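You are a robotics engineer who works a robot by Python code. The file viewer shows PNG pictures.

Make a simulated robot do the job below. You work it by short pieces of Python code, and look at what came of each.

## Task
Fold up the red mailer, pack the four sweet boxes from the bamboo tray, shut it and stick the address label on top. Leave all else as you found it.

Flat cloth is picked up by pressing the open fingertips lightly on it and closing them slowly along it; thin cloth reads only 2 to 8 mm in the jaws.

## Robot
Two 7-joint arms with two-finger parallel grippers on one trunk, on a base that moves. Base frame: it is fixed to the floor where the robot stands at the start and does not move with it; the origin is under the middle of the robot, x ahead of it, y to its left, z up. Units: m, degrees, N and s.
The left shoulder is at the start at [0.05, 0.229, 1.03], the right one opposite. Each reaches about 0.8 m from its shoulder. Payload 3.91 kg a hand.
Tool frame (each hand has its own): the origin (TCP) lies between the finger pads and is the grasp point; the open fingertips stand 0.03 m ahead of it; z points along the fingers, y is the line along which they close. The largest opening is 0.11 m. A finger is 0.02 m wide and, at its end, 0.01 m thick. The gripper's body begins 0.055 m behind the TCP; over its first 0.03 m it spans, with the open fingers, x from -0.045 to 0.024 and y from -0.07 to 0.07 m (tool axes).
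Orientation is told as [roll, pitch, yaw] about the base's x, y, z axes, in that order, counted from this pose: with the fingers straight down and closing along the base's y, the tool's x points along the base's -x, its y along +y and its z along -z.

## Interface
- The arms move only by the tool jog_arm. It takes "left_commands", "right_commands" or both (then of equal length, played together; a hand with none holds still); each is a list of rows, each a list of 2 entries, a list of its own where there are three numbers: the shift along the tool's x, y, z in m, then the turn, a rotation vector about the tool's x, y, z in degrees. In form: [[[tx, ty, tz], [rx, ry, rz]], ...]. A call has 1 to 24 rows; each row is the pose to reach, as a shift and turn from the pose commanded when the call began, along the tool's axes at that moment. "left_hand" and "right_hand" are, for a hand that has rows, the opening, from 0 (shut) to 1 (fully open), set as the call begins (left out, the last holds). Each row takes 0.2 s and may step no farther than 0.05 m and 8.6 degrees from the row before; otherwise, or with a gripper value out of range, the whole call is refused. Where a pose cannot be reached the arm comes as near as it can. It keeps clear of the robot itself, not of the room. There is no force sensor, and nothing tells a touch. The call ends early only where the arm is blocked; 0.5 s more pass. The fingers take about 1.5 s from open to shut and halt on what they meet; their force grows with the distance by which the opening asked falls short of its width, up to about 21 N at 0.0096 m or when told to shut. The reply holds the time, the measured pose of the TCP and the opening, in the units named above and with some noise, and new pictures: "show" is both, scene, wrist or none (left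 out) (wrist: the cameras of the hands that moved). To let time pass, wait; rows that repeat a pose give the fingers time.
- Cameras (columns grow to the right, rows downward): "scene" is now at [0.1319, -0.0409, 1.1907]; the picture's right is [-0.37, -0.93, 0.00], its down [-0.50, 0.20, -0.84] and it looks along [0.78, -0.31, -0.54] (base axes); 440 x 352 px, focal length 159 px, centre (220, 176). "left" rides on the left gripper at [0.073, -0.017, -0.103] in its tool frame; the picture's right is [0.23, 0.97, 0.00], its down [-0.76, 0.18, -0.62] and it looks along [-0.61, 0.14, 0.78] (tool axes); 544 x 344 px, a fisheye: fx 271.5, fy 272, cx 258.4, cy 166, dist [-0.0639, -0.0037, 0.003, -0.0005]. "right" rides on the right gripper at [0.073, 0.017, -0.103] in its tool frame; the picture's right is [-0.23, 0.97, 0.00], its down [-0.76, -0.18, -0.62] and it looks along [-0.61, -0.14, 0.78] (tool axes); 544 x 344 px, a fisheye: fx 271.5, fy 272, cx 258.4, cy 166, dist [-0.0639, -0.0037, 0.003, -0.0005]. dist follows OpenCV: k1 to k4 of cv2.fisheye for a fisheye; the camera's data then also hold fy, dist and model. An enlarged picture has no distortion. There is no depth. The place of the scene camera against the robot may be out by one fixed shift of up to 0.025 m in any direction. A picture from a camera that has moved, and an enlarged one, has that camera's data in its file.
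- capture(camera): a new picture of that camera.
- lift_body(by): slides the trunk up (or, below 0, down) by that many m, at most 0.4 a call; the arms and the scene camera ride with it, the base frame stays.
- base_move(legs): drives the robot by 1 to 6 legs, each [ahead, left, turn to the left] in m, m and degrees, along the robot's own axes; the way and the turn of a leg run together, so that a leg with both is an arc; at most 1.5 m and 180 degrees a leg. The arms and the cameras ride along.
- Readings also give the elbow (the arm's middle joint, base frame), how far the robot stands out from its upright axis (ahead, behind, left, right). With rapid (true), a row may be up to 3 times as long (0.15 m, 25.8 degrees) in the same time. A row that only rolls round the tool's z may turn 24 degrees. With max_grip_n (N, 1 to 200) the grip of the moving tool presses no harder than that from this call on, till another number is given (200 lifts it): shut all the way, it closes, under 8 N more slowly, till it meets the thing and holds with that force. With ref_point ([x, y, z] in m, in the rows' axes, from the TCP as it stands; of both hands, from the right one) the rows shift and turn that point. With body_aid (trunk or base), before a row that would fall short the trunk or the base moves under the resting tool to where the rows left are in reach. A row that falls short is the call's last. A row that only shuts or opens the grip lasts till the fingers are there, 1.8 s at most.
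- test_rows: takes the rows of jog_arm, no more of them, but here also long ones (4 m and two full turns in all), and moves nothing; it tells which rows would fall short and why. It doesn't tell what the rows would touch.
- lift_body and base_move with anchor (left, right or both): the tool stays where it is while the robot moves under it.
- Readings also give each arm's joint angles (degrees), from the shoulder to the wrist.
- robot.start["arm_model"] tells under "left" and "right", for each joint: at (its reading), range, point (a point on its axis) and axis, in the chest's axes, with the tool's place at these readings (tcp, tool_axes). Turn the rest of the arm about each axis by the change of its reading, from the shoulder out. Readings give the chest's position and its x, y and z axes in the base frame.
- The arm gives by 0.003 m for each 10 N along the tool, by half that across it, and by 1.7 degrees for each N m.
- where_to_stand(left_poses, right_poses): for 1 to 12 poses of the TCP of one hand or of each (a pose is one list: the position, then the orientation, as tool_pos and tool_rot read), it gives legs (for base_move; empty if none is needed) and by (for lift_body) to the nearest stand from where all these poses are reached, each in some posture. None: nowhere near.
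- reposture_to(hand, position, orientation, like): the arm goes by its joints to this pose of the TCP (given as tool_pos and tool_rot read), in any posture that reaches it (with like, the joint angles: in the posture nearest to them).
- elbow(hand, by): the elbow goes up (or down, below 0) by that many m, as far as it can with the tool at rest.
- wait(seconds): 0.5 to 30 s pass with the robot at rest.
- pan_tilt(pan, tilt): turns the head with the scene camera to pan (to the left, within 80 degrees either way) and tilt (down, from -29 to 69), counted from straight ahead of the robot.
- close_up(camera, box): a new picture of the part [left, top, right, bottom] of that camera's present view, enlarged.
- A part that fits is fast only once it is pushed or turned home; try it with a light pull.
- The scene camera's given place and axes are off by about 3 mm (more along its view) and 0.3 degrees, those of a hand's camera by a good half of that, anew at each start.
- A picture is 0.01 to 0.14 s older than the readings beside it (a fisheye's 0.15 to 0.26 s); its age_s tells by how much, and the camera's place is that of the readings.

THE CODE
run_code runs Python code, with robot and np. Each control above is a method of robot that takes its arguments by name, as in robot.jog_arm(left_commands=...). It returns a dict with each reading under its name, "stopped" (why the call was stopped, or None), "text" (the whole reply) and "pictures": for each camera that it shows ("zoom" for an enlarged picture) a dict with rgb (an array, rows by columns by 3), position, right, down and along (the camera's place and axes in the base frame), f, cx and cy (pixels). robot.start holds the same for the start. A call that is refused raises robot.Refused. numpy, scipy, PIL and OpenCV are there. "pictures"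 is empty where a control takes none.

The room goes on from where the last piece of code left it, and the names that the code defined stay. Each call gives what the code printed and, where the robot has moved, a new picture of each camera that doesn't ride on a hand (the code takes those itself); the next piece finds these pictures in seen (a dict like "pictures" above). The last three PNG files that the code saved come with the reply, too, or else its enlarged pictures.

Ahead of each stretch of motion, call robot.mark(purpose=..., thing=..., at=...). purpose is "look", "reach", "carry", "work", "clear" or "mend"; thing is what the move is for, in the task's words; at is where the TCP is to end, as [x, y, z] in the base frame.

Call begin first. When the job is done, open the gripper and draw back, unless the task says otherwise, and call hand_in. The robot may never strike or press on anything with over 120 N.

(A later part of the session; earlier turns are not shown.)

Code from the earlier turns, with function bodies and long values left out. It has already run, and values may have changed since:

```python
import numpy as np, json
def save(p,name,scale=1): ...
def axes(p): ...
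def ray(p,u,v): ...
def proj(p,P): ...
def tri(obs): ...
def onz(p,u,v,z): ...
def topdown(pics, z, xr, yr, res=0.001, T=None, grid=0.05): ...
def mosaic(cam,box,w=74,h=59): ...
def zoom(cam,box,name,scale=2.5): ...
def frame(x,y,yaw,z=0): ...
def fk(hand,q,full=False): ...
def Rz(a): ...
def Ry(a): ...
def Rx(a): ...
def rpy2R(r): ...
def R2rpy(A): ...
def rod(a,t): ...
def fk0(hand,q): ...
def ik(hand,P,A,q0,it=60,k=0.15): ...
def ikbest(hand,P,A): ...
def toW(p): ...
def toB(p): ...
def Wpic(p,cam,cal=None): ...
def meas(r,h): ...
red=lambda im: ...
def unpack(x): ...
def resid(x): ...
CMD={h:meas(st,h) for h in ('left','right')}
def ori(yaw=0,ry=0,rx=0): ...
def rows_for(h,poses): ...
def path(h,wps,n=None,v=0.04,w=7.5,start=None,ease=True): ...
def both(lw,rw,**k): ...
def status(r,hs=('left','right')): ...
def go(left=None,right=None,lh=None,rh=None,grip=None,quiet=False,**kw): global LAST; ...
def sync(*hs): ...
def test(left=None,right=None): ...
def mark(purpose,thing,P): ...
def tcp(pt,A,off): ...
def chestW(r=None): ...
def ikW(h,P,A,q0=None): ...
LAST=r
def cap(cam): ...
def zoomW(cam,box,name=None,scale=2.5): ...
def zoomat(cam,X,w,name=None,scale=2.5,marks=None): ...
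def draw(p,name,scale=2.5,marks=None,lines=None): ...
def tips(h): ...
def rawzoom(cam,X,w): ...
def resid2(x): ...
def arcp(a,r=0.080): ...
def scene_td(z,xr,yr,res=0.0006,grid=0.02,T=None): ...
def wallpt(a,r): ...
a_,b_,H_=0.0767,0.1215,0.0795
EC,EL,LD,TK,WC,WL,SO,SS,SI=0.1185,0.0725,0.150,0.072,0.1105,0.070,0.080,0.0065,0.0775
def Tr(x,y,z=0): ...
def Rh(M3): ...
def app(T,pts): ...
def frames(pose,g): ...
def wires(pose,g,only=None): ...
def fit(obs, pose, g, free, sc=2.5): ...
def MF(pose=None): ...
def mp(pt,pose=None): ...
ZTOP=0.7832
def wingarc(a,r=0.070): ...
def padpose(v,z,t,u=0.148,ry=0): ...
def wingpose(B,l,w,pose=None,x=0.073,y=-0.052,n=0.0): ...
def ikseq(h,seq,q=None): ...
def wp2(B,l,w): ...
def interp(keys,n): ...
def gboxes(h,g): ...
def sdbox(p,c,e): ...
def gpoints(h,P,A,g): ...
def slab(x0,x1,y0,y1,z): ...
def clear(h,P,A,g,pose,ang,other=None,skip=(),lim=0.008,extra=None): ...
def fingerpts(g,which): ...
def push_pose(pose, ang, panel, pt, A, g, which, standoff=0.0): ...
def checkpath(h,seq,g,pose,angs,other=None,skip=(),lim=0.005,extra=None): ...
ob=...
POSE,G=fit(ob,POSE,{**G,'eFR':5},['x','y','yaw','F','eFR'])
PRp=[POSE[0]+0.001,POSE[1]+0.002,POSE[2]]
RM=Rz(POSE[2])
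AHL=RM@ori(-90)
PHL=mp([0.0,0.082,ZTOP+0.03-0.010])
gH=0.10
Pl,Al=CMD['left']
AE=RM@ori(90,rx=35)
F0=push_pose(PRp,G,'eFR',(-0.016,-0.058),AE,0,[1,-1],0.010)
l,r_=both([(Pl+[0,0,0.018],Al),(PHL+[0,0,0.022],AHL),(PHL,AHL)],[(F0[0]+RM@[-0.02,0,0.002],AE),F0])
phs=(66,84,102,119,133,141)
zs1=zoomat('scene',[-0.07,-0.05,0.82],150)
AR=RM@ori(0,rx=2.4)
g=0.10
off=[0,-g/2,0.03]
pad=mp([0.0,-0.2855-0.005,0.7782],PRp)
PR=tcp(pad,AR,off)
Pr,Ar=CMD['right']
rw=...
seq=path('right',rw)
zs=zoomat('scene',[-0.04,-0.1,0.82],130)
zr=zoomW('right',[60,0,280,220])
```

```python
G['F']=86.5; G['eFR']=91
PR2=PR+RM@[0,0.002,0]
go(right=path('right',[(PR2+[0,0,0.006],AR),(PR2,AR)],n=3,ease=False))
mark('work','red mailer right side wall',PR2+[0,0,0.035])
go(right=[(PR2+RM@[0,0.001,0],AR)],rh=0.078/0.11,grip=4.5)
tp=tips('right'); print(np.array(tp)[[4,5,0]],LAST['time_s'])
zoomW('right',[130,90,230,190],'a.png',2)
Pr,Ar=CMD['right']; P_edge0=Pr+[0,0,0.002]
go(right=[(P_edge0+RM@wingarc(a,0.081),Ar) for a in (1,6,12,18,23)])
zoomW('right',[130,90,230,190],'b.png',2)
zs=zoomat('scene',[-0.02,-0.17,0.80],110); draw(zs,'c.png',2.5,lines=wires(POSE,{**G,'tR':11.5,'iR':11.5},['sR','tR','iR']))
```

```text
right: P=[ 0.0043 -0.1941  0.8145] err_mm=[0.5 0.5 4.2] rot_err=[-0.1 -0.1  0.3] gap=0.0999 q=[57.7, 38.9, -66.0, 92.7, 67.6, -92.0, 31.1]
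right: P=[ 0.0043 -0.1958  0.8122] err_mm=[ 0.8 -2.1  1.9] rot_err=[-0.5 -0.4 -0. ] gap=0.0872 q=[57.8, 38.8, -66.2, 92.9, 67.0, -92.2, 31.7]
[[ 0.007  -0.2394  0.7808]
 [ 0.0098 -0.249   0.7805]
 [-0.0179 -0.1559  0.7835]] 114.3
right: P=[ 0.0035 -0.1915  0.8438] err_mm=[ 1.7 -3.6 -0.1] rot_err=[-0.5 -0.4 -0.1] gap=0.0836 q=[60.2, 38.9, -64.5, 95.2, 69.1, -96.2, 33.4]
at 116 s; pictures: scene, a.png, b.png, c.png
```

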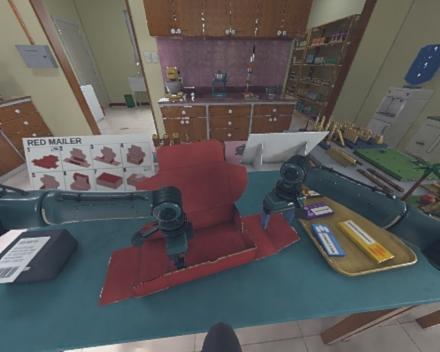

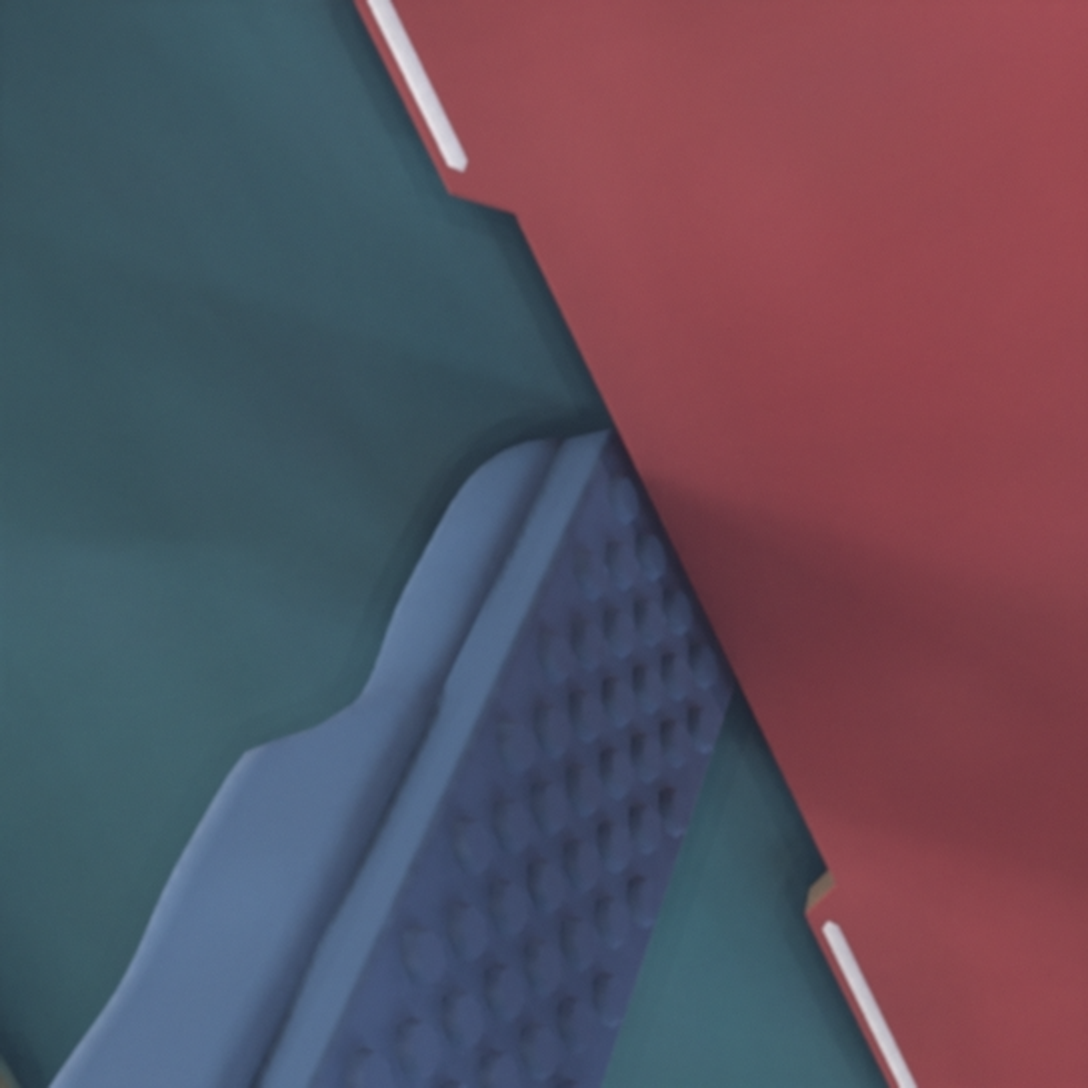

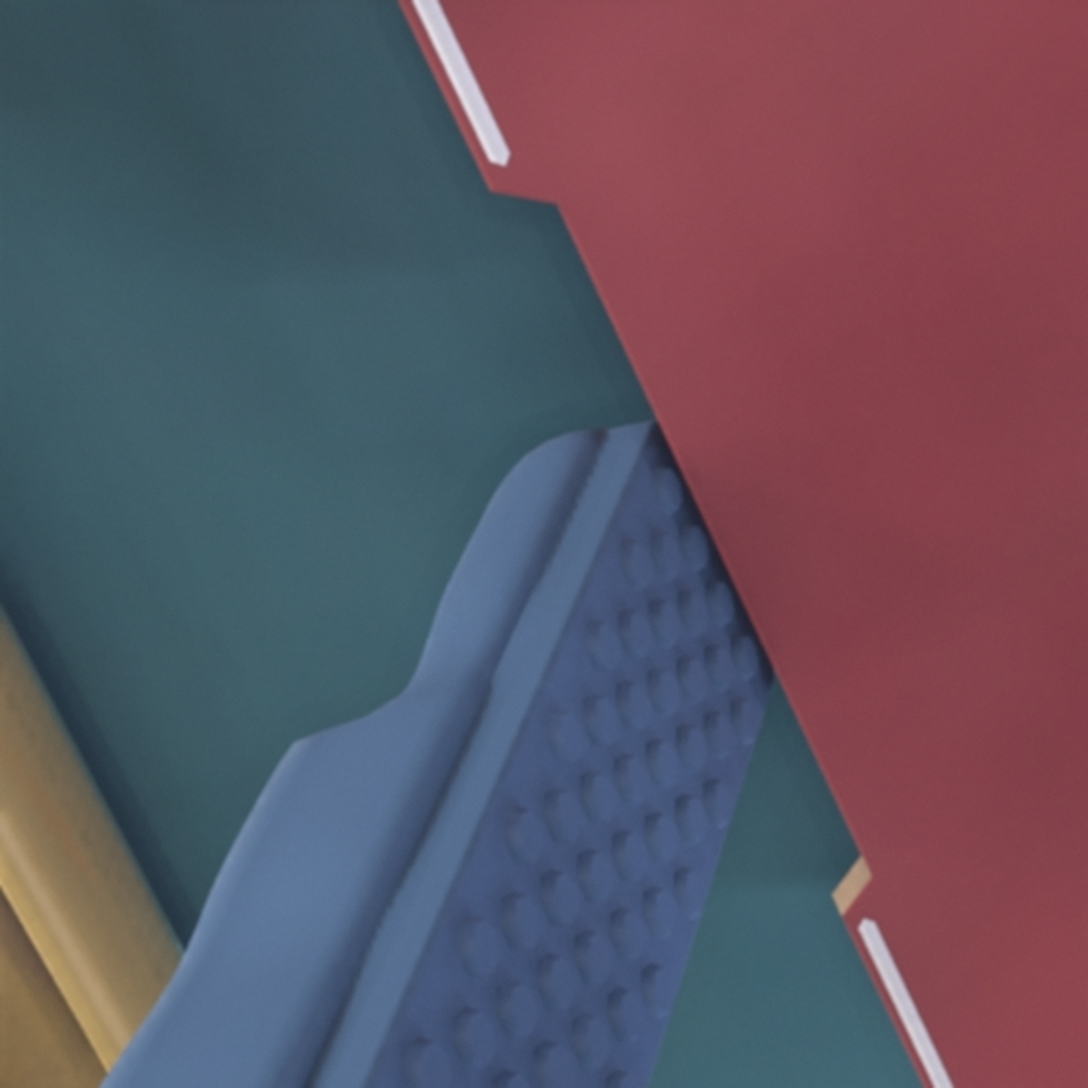

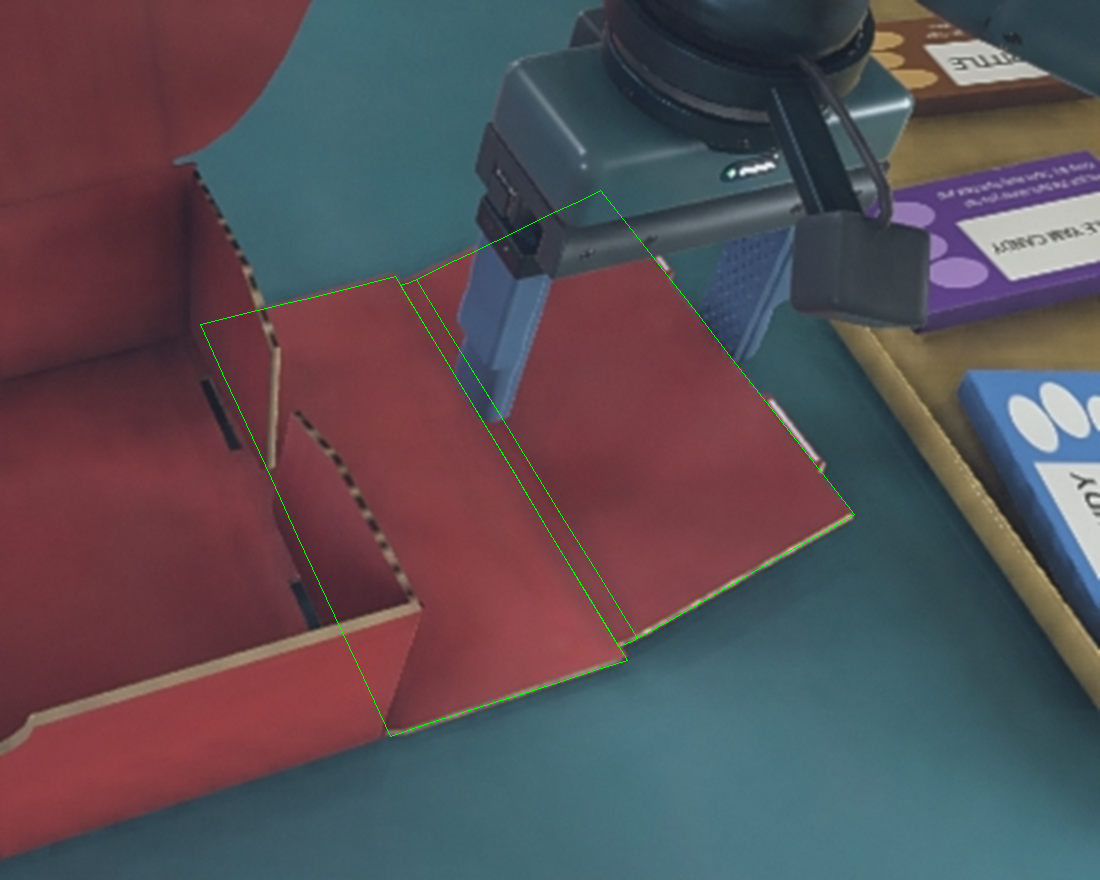

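```python
Pr,Ar=CMD['right']
mark('reach','red mailer right side wall',mp([0,-0.305,0.815],PRp))
go(right=[(Pr+RM@[0,-0.012,0.001],Ar),(Pr+RM@[0,-0.03,0.006],Ar)])
go(right=path('right',[(mp([0,-0.295,0.845],PRp),RM@ori(0,rx=10))],n=5,ease=False),rh=0,grip=200)
zs=zoomat('scene',[-0.02,-0.17,0.80],110); draw(zs,'a.png',2.5,lines=wires(POSE,{**G,'tR':4,'iR':4},['sR','tR','iR']))
zr=zoomW('right',[200,0,420,220]); draw(zr,'b.png',2,lines=wires(PRp,{**G,'tR':4,'iR':4},['sR','tR','iR']))
```

```text
right: P=[ 0.0117 -0.2166  0.8478] err_mm=[ 1.2  0.1 -2.1] rot_err=[ 0.1 -0.1 -0. ] gap=0.0787 q=[60.4, 41.5, -63.1, 93.5, 70.8, -96.0, 29.1]
right: P=[ 0.0196 -0.2473  0.8437] err_mm=[-0.   0.2 -1.3] rot_err=[-0.  -0.3 -0. ] gap=0.0 q=[58.2, 45.1, -59.2, 88.1, 77.1, -92.3, 19.9]
at 120 s; pictures: scene, a.png, b.png
```

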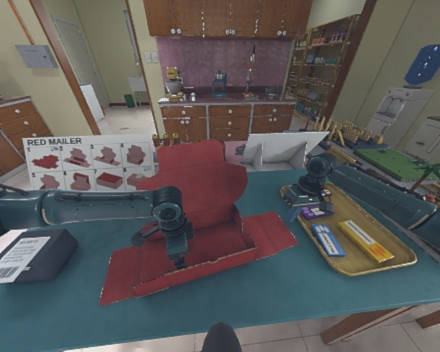

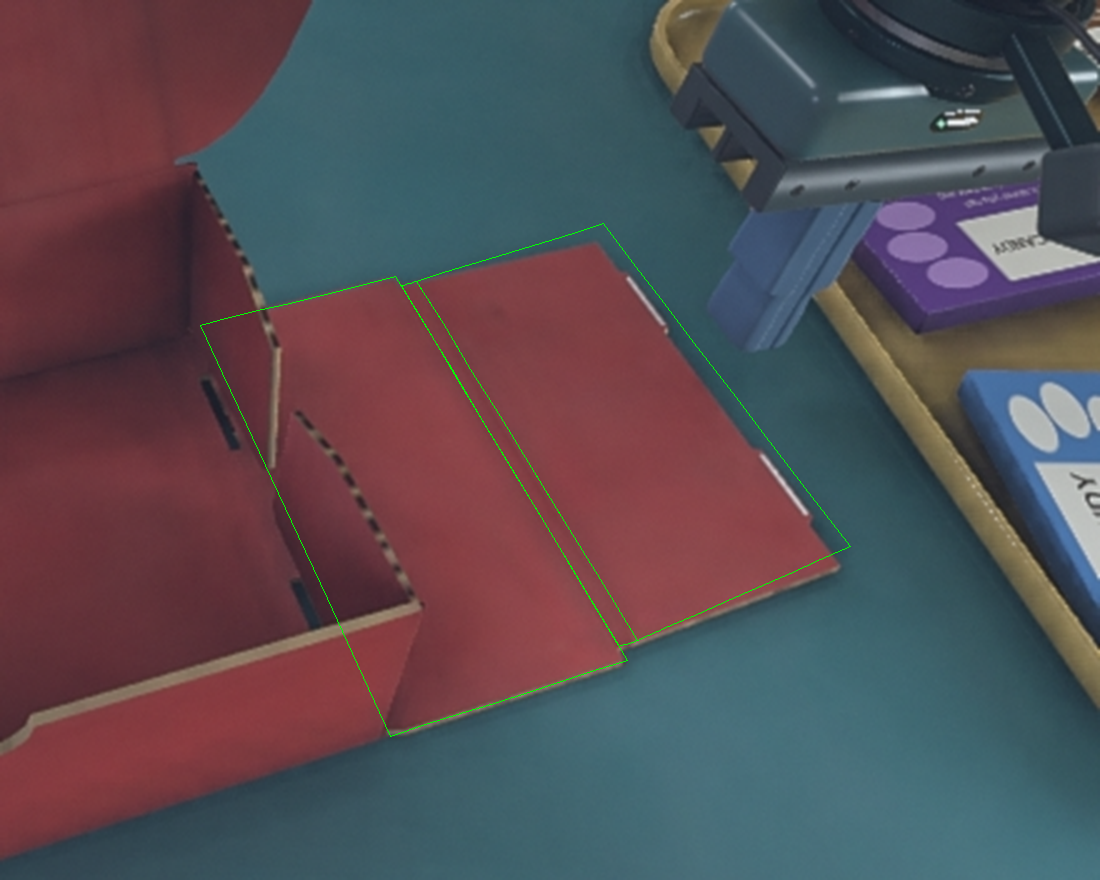

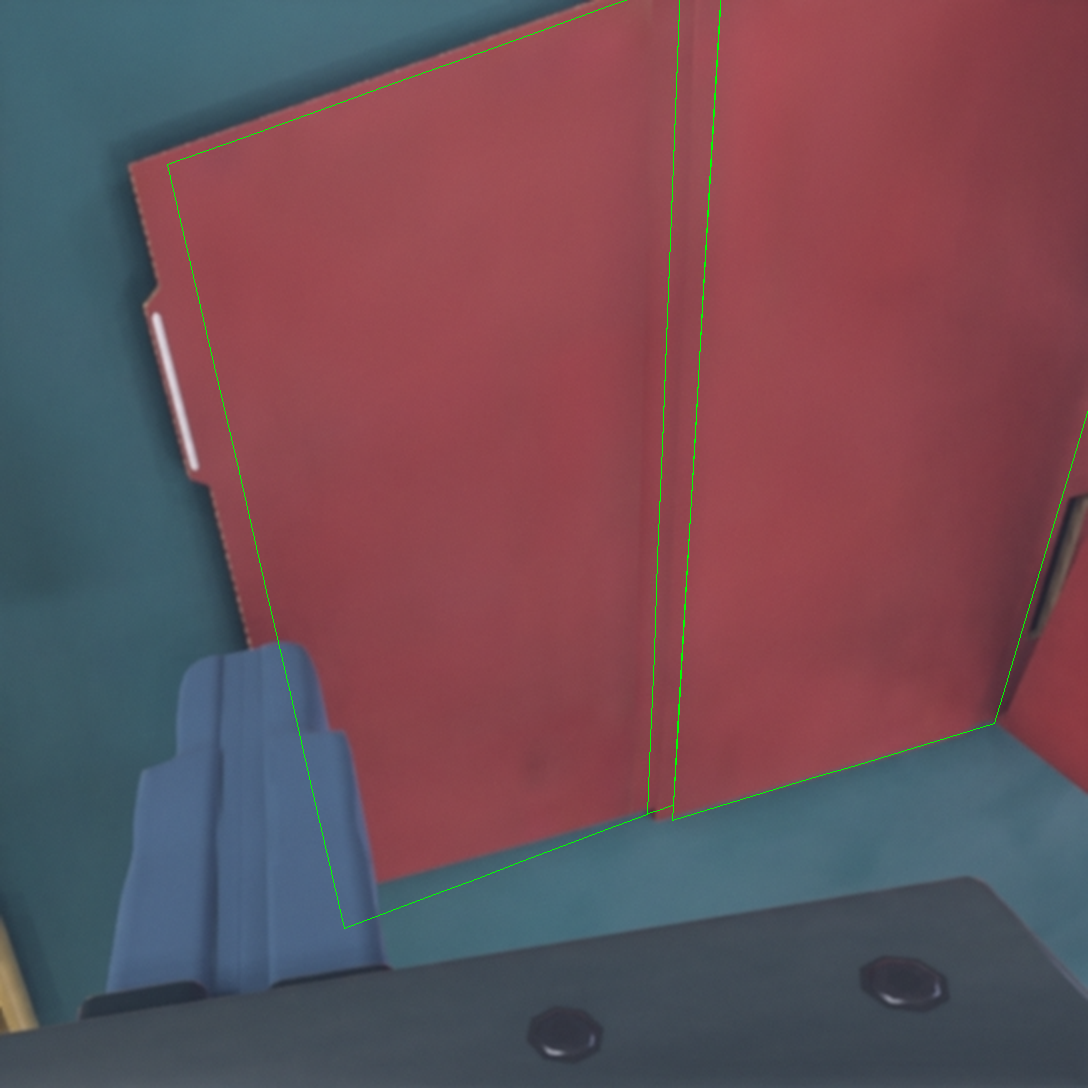

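```python
mark('mend','red mailer right side wall',PR2)
Pl,Al=CMD['left']; piv=Pl+Al@[0.01,0,0.03]; AHL=RM@Rx(-10)@RM.T@Al; PHL=tcp(piv,AHL,[0.01,0,0.03])
rr=path('right',[(PR2+[0,0,0.035],AR),(PR2+[0,0,0.012],AR),(PR2+RM@[0,0.001,0],AR)],n=8)
go(path('left',[(PHL,AHL)],n=8),rr,rh=g/0.11)
mark('work','red mailer right side wall',PR2+RM@[0,0.05,0.075])
go(right=[(PR2+RM@[0,0.002,0],AR)],rh=0.076/0.11,grip=4.5)
Pr,Ar=CMD['right']; P_edge0=Pr+[0,0,0.002]; gap0=LAST['right_finger_gap']
go(right=[(P_edge0+RM@wingarc(a,0.081),Ar) for a in (1,6,13,21,30,39,48,56,62,66)])
zr=zoomW('right',[100,40,300,240]); draw(zr,'b.png',2,lines=wires(PRp,{**G,'tR':35,'iR':35},['sR','tR','iR']))
zs=zoomat('scene',[-0.02,-0.17,0.82],110); draw(zs,'c.png',2.5,lines=wires(POSE,{**G,'tR':35,'iR':35},['sR','tR','iR']))
```

```text
left: P=[-0.0893  0.1163  0.8149] err_mm=[ 1.4 -0.7 10.4] rot_err=[ 0.  -0.1 -0.2] gap=0.0996 q=[74.4, 44.1, -95.3, 116.1, 72.7, -70.7, 0.2]
right: P=[ 0.0045 -0.1941  0.812 ] err_mm=[ 0.9 -0.4  1.7] rot_err=[-0.2 -0.3 -0.3] gap=0.0997 q=[56.9, 38.5, -64.8, 92.8, 66.5, -92.9, 31.4]
right: P=[ 0.005  -0.1947  0.8114] err_mm=[ 1.7 -2.   1.1] rot_err=[-0.6 -0.4 -0.2] gap=0.0882 q=[57.0, 38.3, -64.9, 92.7, 66.2, -93.0, 31.5]
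right: P=[-0.0079 -0.1483  0.8859] err_mm=[ 2.2 -0.5 -0.4] rot_err=[-0.1  0.1 -0.1] gap=0.0778 q=[64.0, 34.0, -63.4, 98.4, 71.8, -102.2, 40.9]
at 125 s; pictures: scene, b.png, c.png
```

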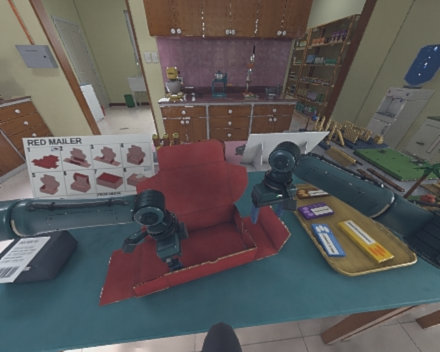

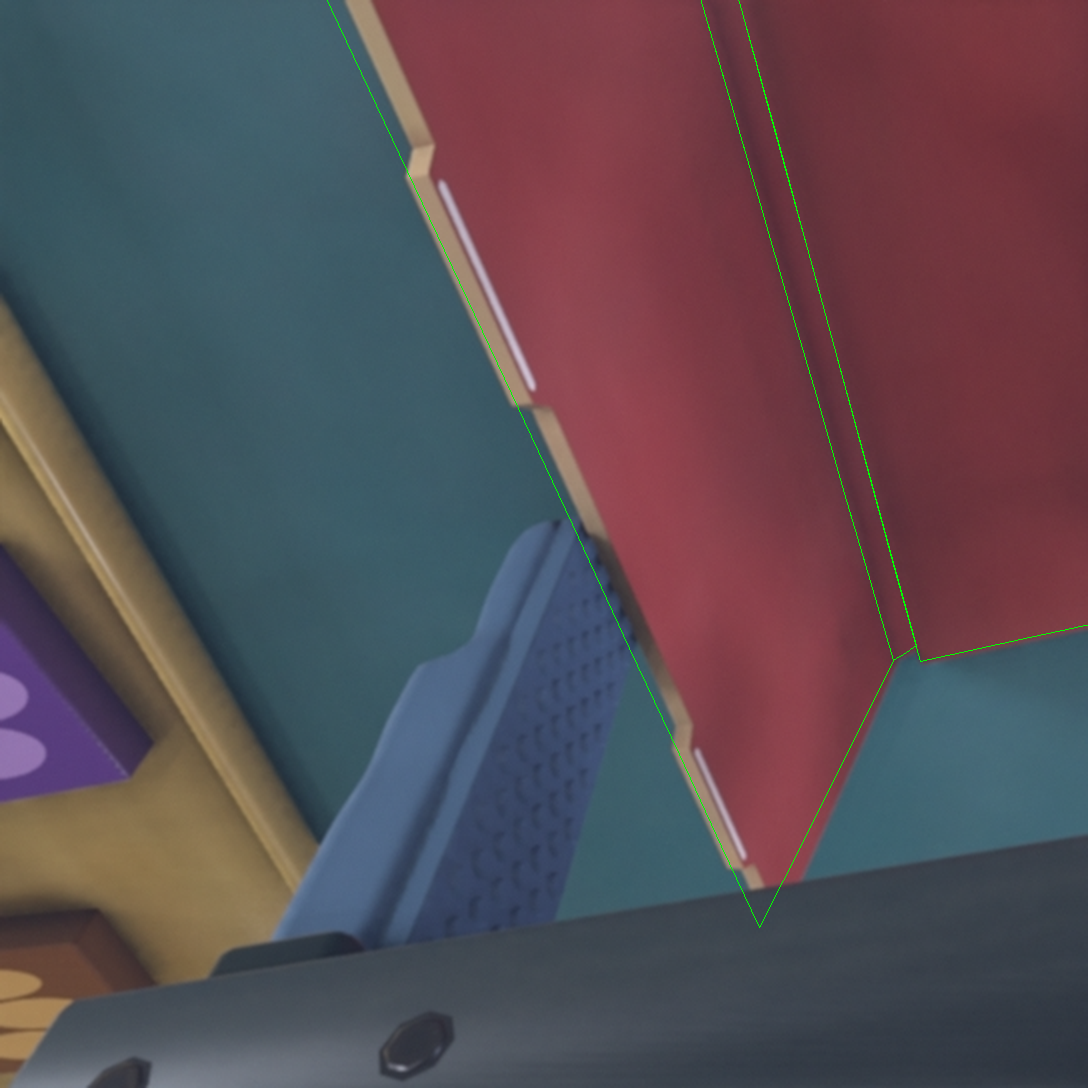

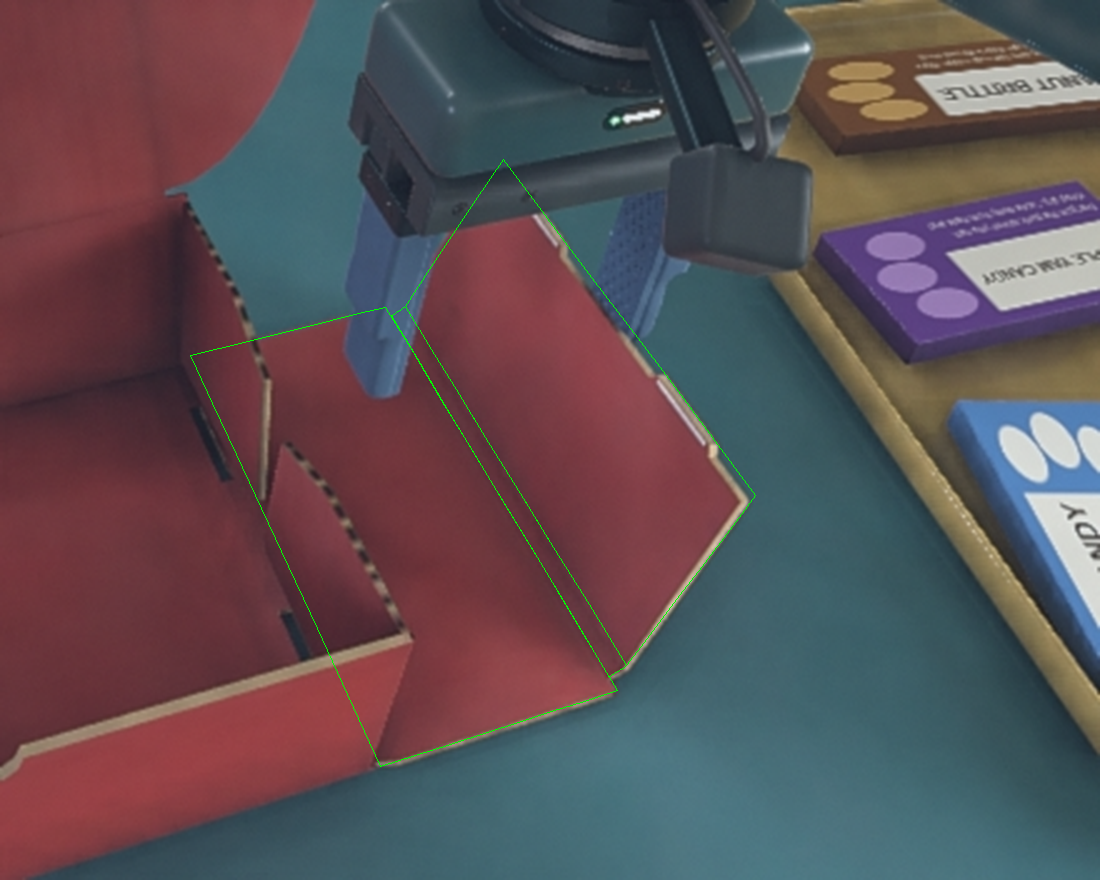

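```python
def sidepose(side,pose,s,psi,r,g,tilt,finger='outer',u=0.0,standoff=0.0):
    sg=1 if side=='L' else -1
    A=Rz(pose[2])@ori(0,rx=-sg*tilt)
    T=frames(pose,{'s'+side:s,'t'+side:psi/2,'i'+side:psi/2})['i'+side]
    X=app(T,[(u,sg*r,-0.0014-standoff)])[0]
    k=sg if finger=='outer' else -sg
    return (tcp(X,A,[0,k*g/2,0.03]),A)
Pr,Ar=CMD['right']; gS=0.036
cfg=[(0,92,0.057,2.4),(9,91,0.056,3),(22,90,0.056,4),(38,89,0.056,5),(54,88,0.056,6),(69,88,0.056,7),(81,88,0.057,8),(90,88,0.058,8)]
seq=[(Pr+[0,0,-0.005],Ar),(Pr+[0,0,-0.012],Ar)]+[sidepose('R',PRp,s,p,r,gS,t) for s,p,r,t in cfg]
print(np.array([np.linalg.inv(MF(PRp))@np.r_[P,1] for P,A in seq])[:,:3])
angs=[{**G,'sR':s,'tR':p/2,'iR':p/2} for s,p,r,t in [(0,82,0,0),(0,88,0,0)]+cfg]
checkpath('right',seq,gS,PRp,angs,(PHL+[0,0,0.01],AHL,gH),skip=('iR',),lim=0.012); test(right=seq)
mark('work','red mailer right side wall',seq[-1][0])
go(right=seq[:6],rh=gS/0.11,grip=200)
zs=zoomat('scene',[-0.04,-0.11,0.85],120); draw(zs,'a.png',2.5,lines=wires(POSE,angs[5],['sR','tR','iR']))
zr=cap('right'); draw(zr,'b.png',2,lines=wires(PRp,angs[5],['sR','tR','iR']))
```

```text
[[-0.     -0.1909  0.8813]
 [-0.     -0.1909  0.8743]
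 [-0.     -0.1887  0.8739]
 [-0.     -0.1795  0.8856]
 [-0.     -0.1627  0.9011]
 [-0.     -0.1375  0.9142]
 [ 0.     -0.1096  0.92  ]
 [-0.     -0.0824  0.9173]
 [ 0.     -0.061   0.9103]
 [ 0.     -0.0454  0.9018]]
TEST 10 every row is in reach
right: P=[-0.0228 -0.0987  0.9131] err_mm=[ 2.6 -2.2 -1.1] rot_err=[ 0.1  0.1 -0.3] gap=0.0367 q=[68.7, 28.9, -65.7, 99.5, 76.9, -102.1, 48.8]
at 127 s; pictures: scene, a.png, b.png
```

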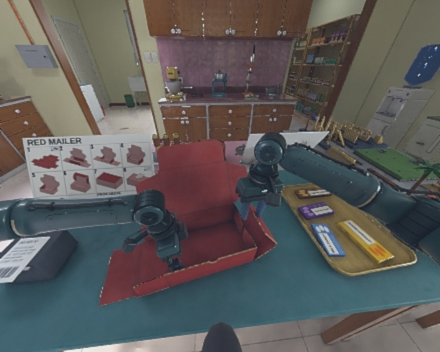

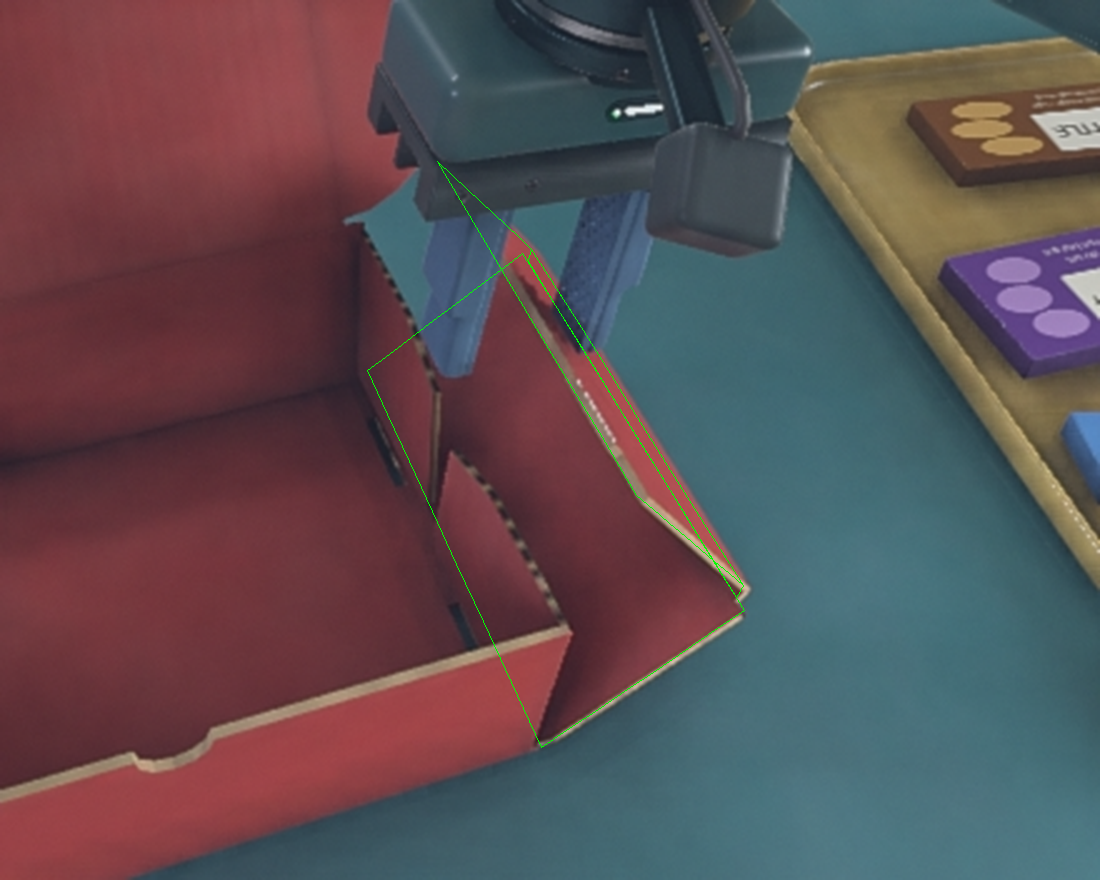

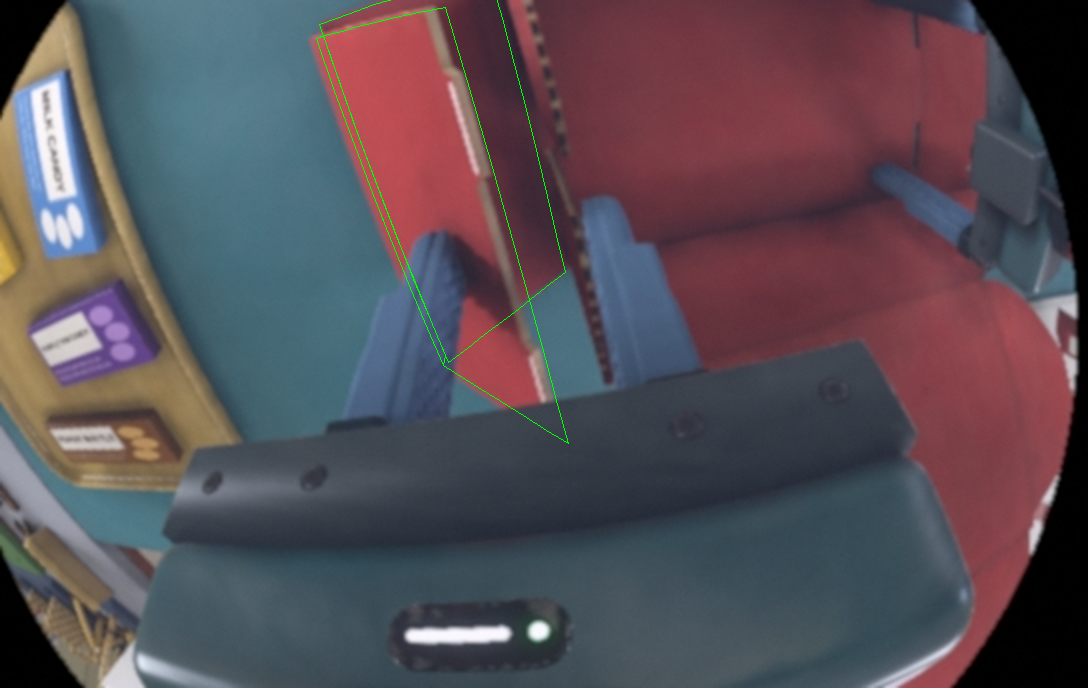

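```python
cfg=[(54,89,0.055,8),(68,91,0.054,11),(77,94,0.054,13),(80,95,0.054,14)]
seq=[sidepose('R',PRp,s,p,r,gS,t) for s,p,r,t in cfg]
e1=sidepose('R',PRp,91,90,0.055,0.0,12); e2=sidepose('R',PRp,91,90,0.055,0.0,4); e3=sidepose('R',PRp,91,90,0.055,0.0,-3)
print([mp_ for mp_ in (np.linalg.inv(MF(PRp))@np.r_[x[0],1] for x in (seq[-1],e1,e2,e3))])
an={**G,'sR':90,'tR':45,'iR':45}
checkpath('right',[e1,e2,e3],0,PRp,an,(PHL+[0,0,0.01],AHL,gH),skip=('iR',),lim=0.015); test(right=seq+[e1,e2,e3])
go(right=seq,quiet=True)
go(right=[e1,e1],rh=0)
zs=zoomat('scene',[-0.05,-0.08,0.85],120); draw(zs,'a.png',2.5,lines=wires(POSE,an,['sR','tR','iR']))
zr=cap('right'); draw(zr,'b.png',2,lines=wires(PRp,an,['sR','tR','iR']))
```

```text
[array([ 0.    , -0.0676,  0.905 ,  1.    ]), array([ 0.    , -0.0666,  0.8958,  1.    ]), array([ 0.    , -0.0625,  0.8964,  1.    ]), array([ 0.    , -0.0588,  0.8964,  1.    ])]
TEST 7 every row is in reach
right: P=[-0.0441 -0.0292  0.8961] err_mm=[ 1.6 -0.6  0.3] rot_err=[ 0.2 -0.1 -0. ] gap=0.0002 q=[64.9, 21.9, -65.7, 98.7, 75.7, -96.8, 53.5]
at 129 s; pictures: scene, a.png, b.png
```

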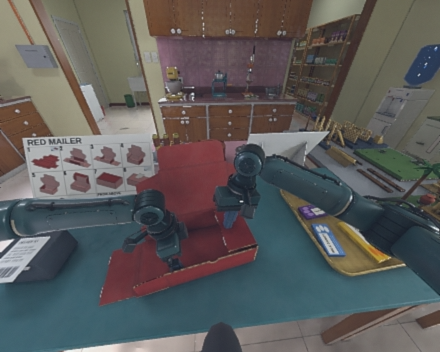

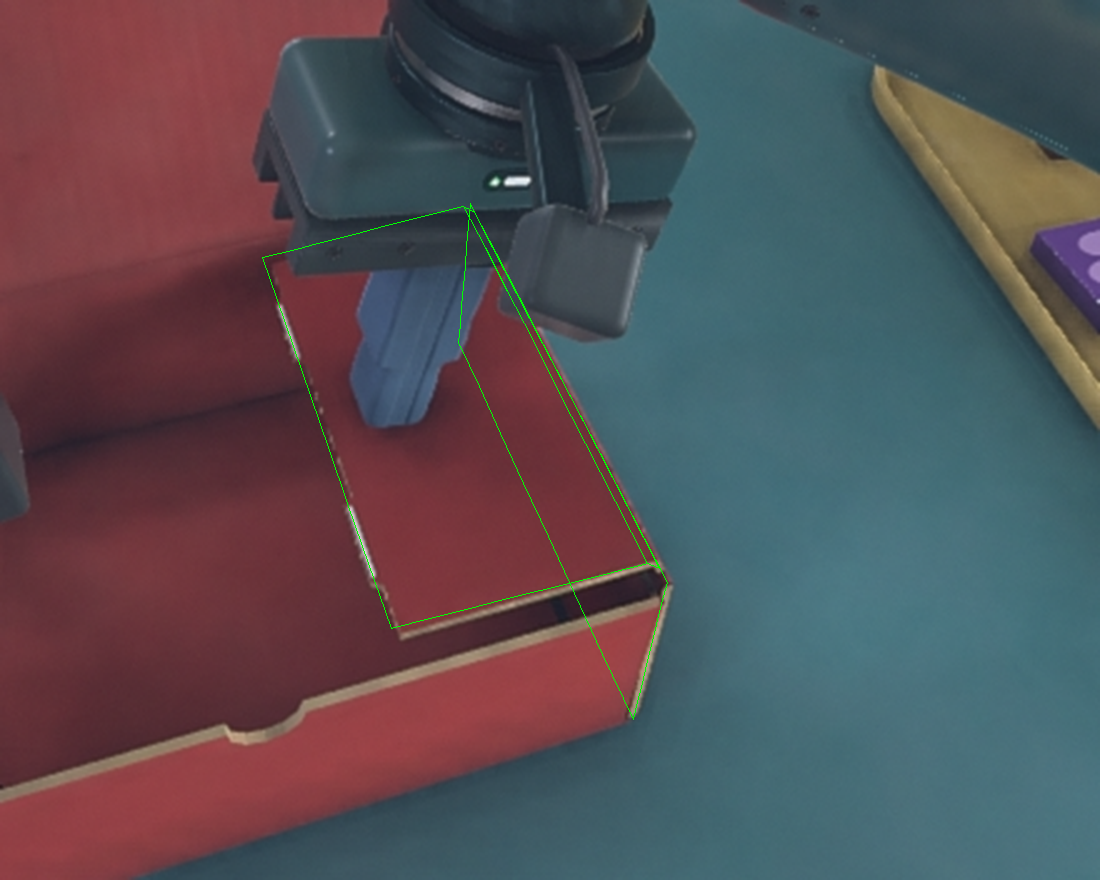

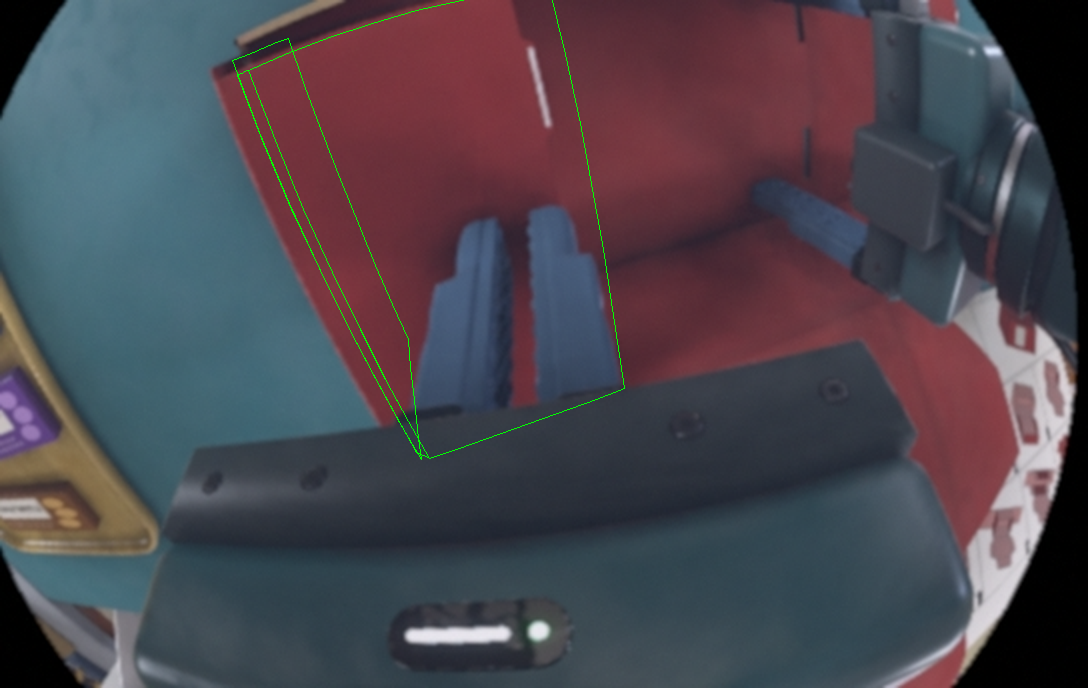

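```python
def innerpose(side,pose,vp,z,tilt,g,u=0.0):
    # inner finger's pad edge at vp inward of the side crease
    sg=1 if side=='L' else -1; A=Rz(pose[2])@ori(0,rx=-sg*tilt)
    return (tcp(mp([u,sg*(b_-vp),z],pose),A,[0,-sg*g/2,0.03]),A)
gO=0.080
go(right=[innerpose('R',PRp,0.061,0.8665,t,0) for t in (5,-2,-7)],quiet=True)
seq=[innerpose('R',PRp,0.061,0.866,-7,gi) for gi in np.linspace(0,gO,8)[1:]]
seq+=[innerpose('R',PRp,0.061,z,t,gO) for z,t in ((0.860,-3),(0.852,1),(0.845,3))]
go(right=seq,rh=gO/0.11)
an={**G,'sR':90,'tR':56,'iR':56}
zs=zoomat('scene',[-0.05,-0.08,0.85],120); draw(zs,'a.png',2.5,lines=wires(POSE,an,['sR','tR','iR']))
zr=cap('right'); draw(zr,'b.png',2,lines=wires(PRp,an,['sR','tR','iR']))
```

```text
right: P=[-0.0357 -0.0636  0.8721] err_mm=[-0.1 -1.  -0.8] rot_err=[ 0.1 -0.1 -0.2] gap=0.08 q=[71.6, 25.5, -77.7, 98.4, 76.0, -93.8, 53.9]
at 132 s; pictures: scene, a.png, b.png
```

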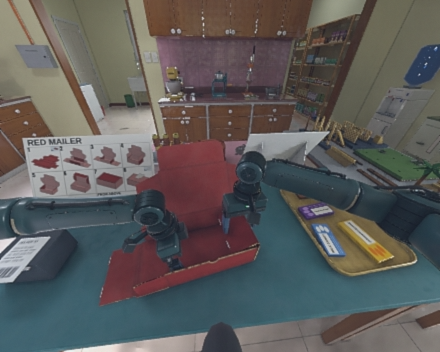

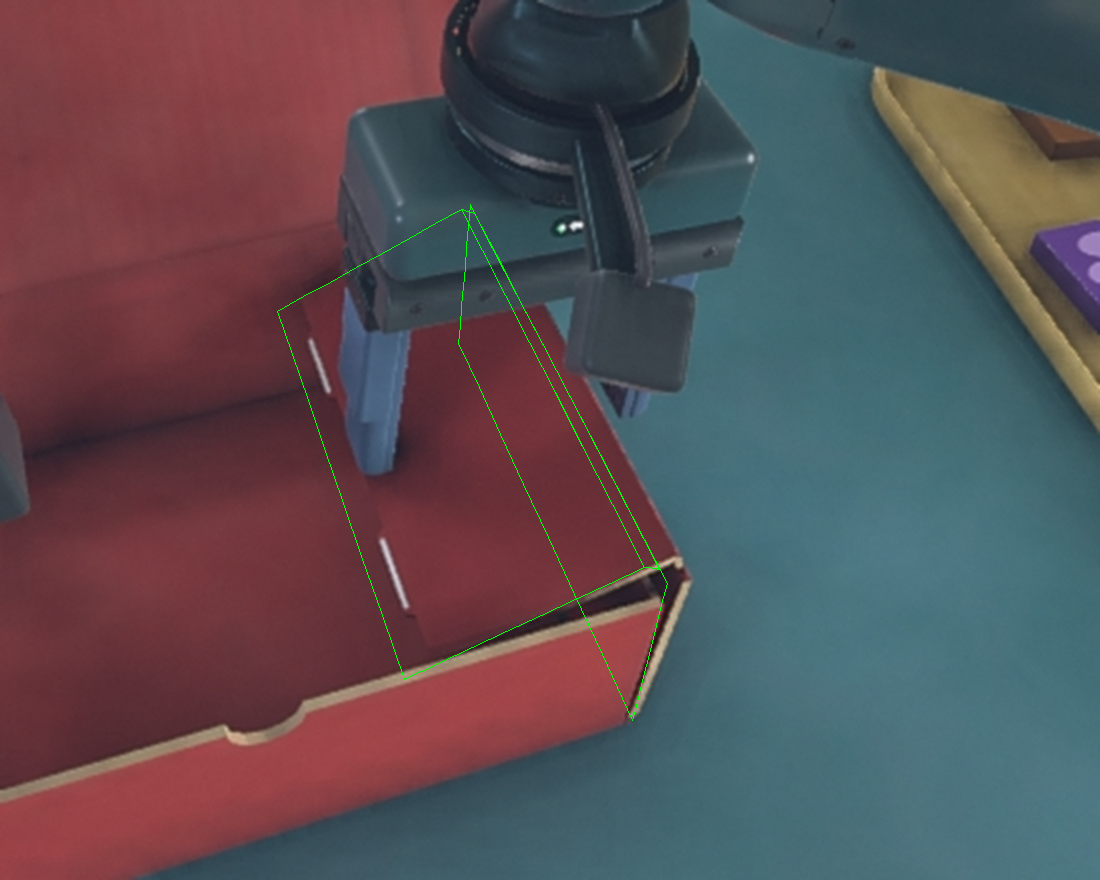

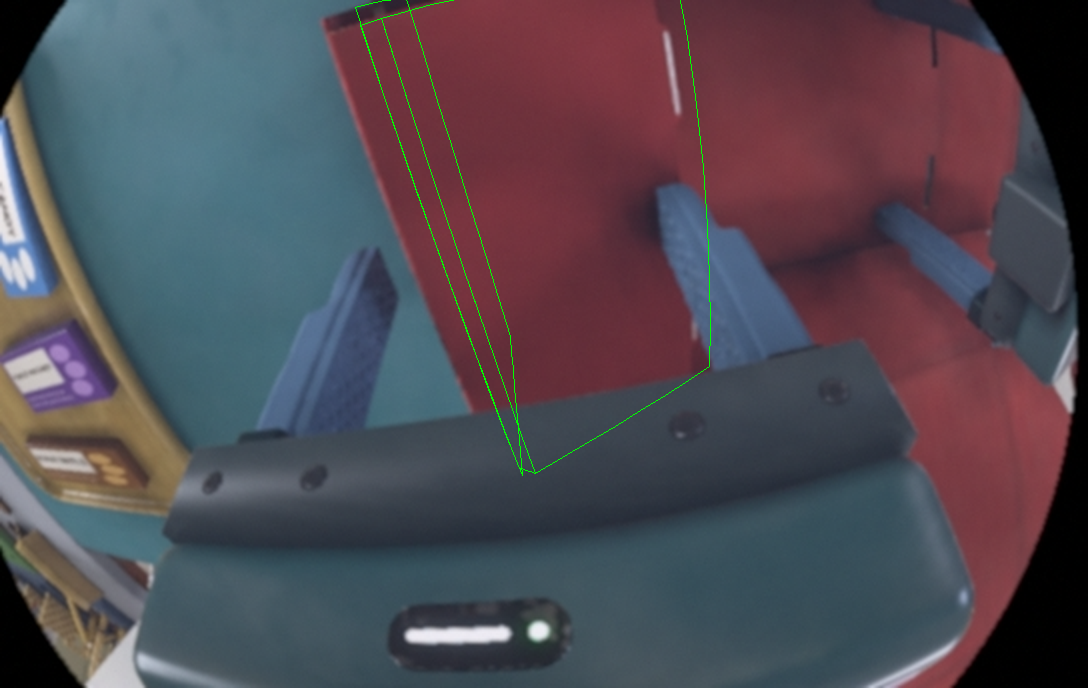

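```python
def straddle(side,pose,g,z,tilt=0,out=-0.002,u=0.0):
    sg=1 if side=='L' else -1; A=Rz(pose[2])@ori(0,rx=-sg*tilt)
    return (tcp(mp([u,sg*(b_-out),z],pose),A,[0,sg*g/2,0.03]),A)
go(right=[straddle('R',PRp,0.054,z,t) for z,t in ((0.842,2),(0.840,1),(0.833,0),(0.826,0))],rh=0.054/0.11)
go(right=[straddle('R',PRp,gi,z) for gi,z in ((0.046,0.821),(0.037,0.815),(0.030,0.809),(0.030,0.804))],rh=0.030/0.11)
an={**G,'sR':90,'tR':80,'iR':80}
zs=zoomat('scene',[-0.05,-0.08,0.83],110); draw(zs,'a.png',2.5,lines=wires(POSE,an,['sR','tR','iR']))
zr=cap('right'); draw(zr,'b.png',2)
```

```text
right: P=[-0.0366 -0.0578  0.8551] err_mm=[ 0.5 -0.5 -0.9] rot_err=[ 0.1 -0.1 -0.2] gap=0.0542 q=[72.2, 23.4, -81.3, 97.1, 74.2, -93.3, 55.5]
right: P=[-0.0325 -0.0694  0.8341] err_mm=[ 1.2 -0.6  0.1] rot_err=[ 0.2 -0.2 -0. ] gap=0.0306 q=[70.2, 25.0, -82.2, 96.6, 72.3, -91.0, 53.6]
at 135 s; pictures: scene, a.png, b.png
```

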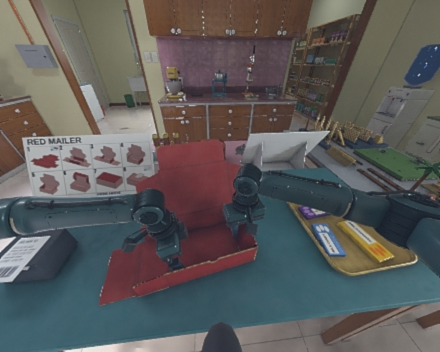

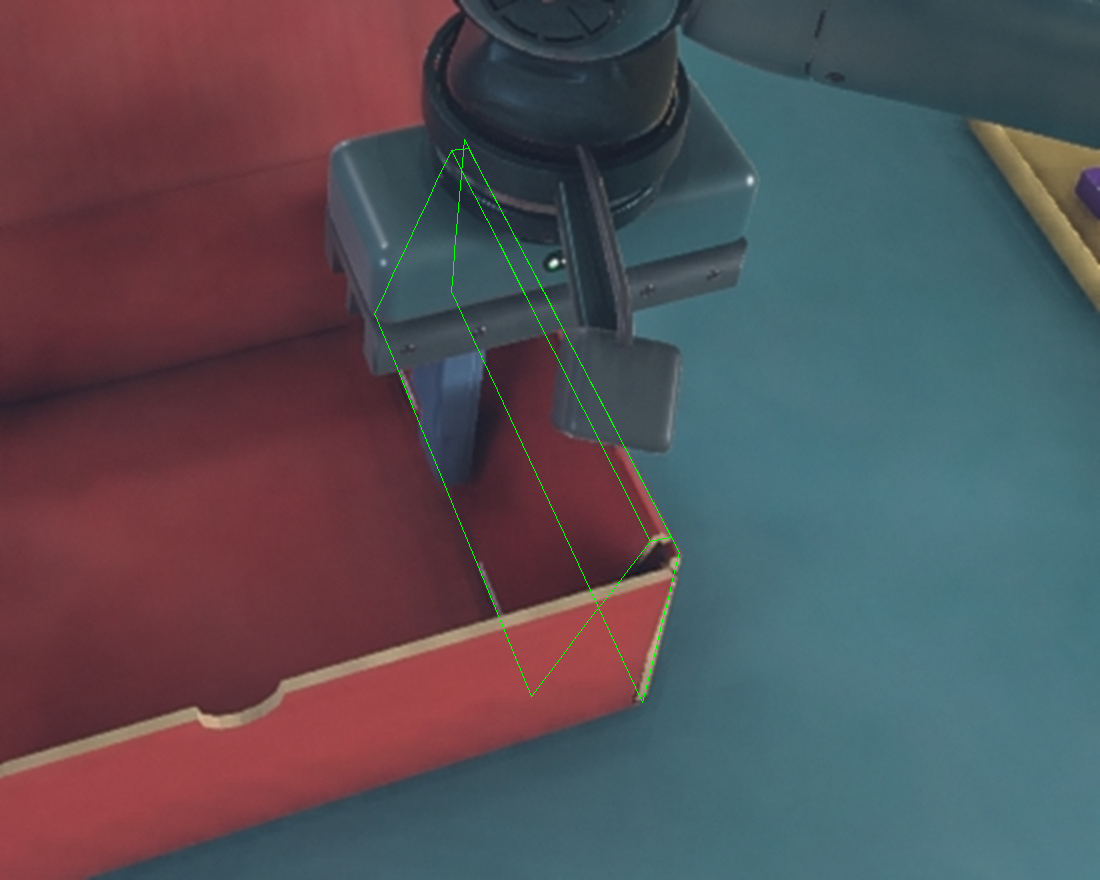

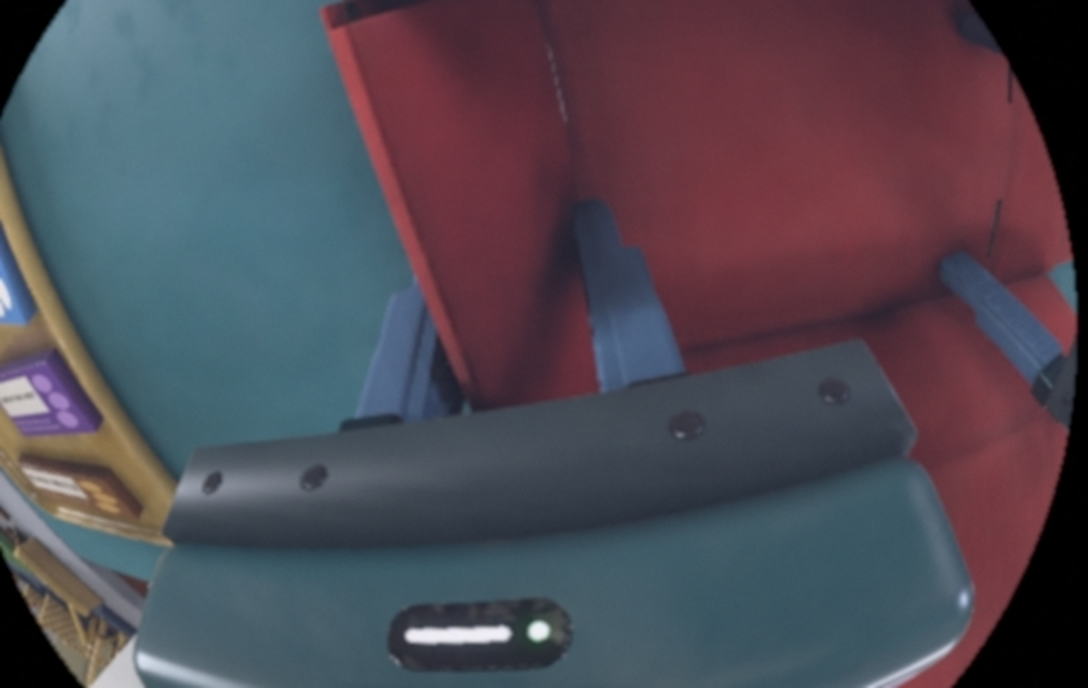

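```python
go(right=[straddle('R',PRp,gi,0.802) for gi in (0.022,0.014,0.0095,0.0095)],rh=0)
an={**G,'sR':90,'tR':90,'iR':90}
zs=zoomat('scene',[-0.05,-0.08,0.82],80); draw(zs,'a.png',2.5)
zr=zoomW('right',[180,0,380,200]); draw(zr,'b.png',2)
```

```text
right: P=[-0.0318 -0.0772  0.8293] err_mm=[-1.   1.4 -2.7] rot_err=[ 0.4 -0.1 -0. ] gap=0.0091 q=[69.8, 26.4, -82.1, 96.9, 72.0, -90.3, 52.5]
at 136 s; pictures: scene, a.png, b.png
```

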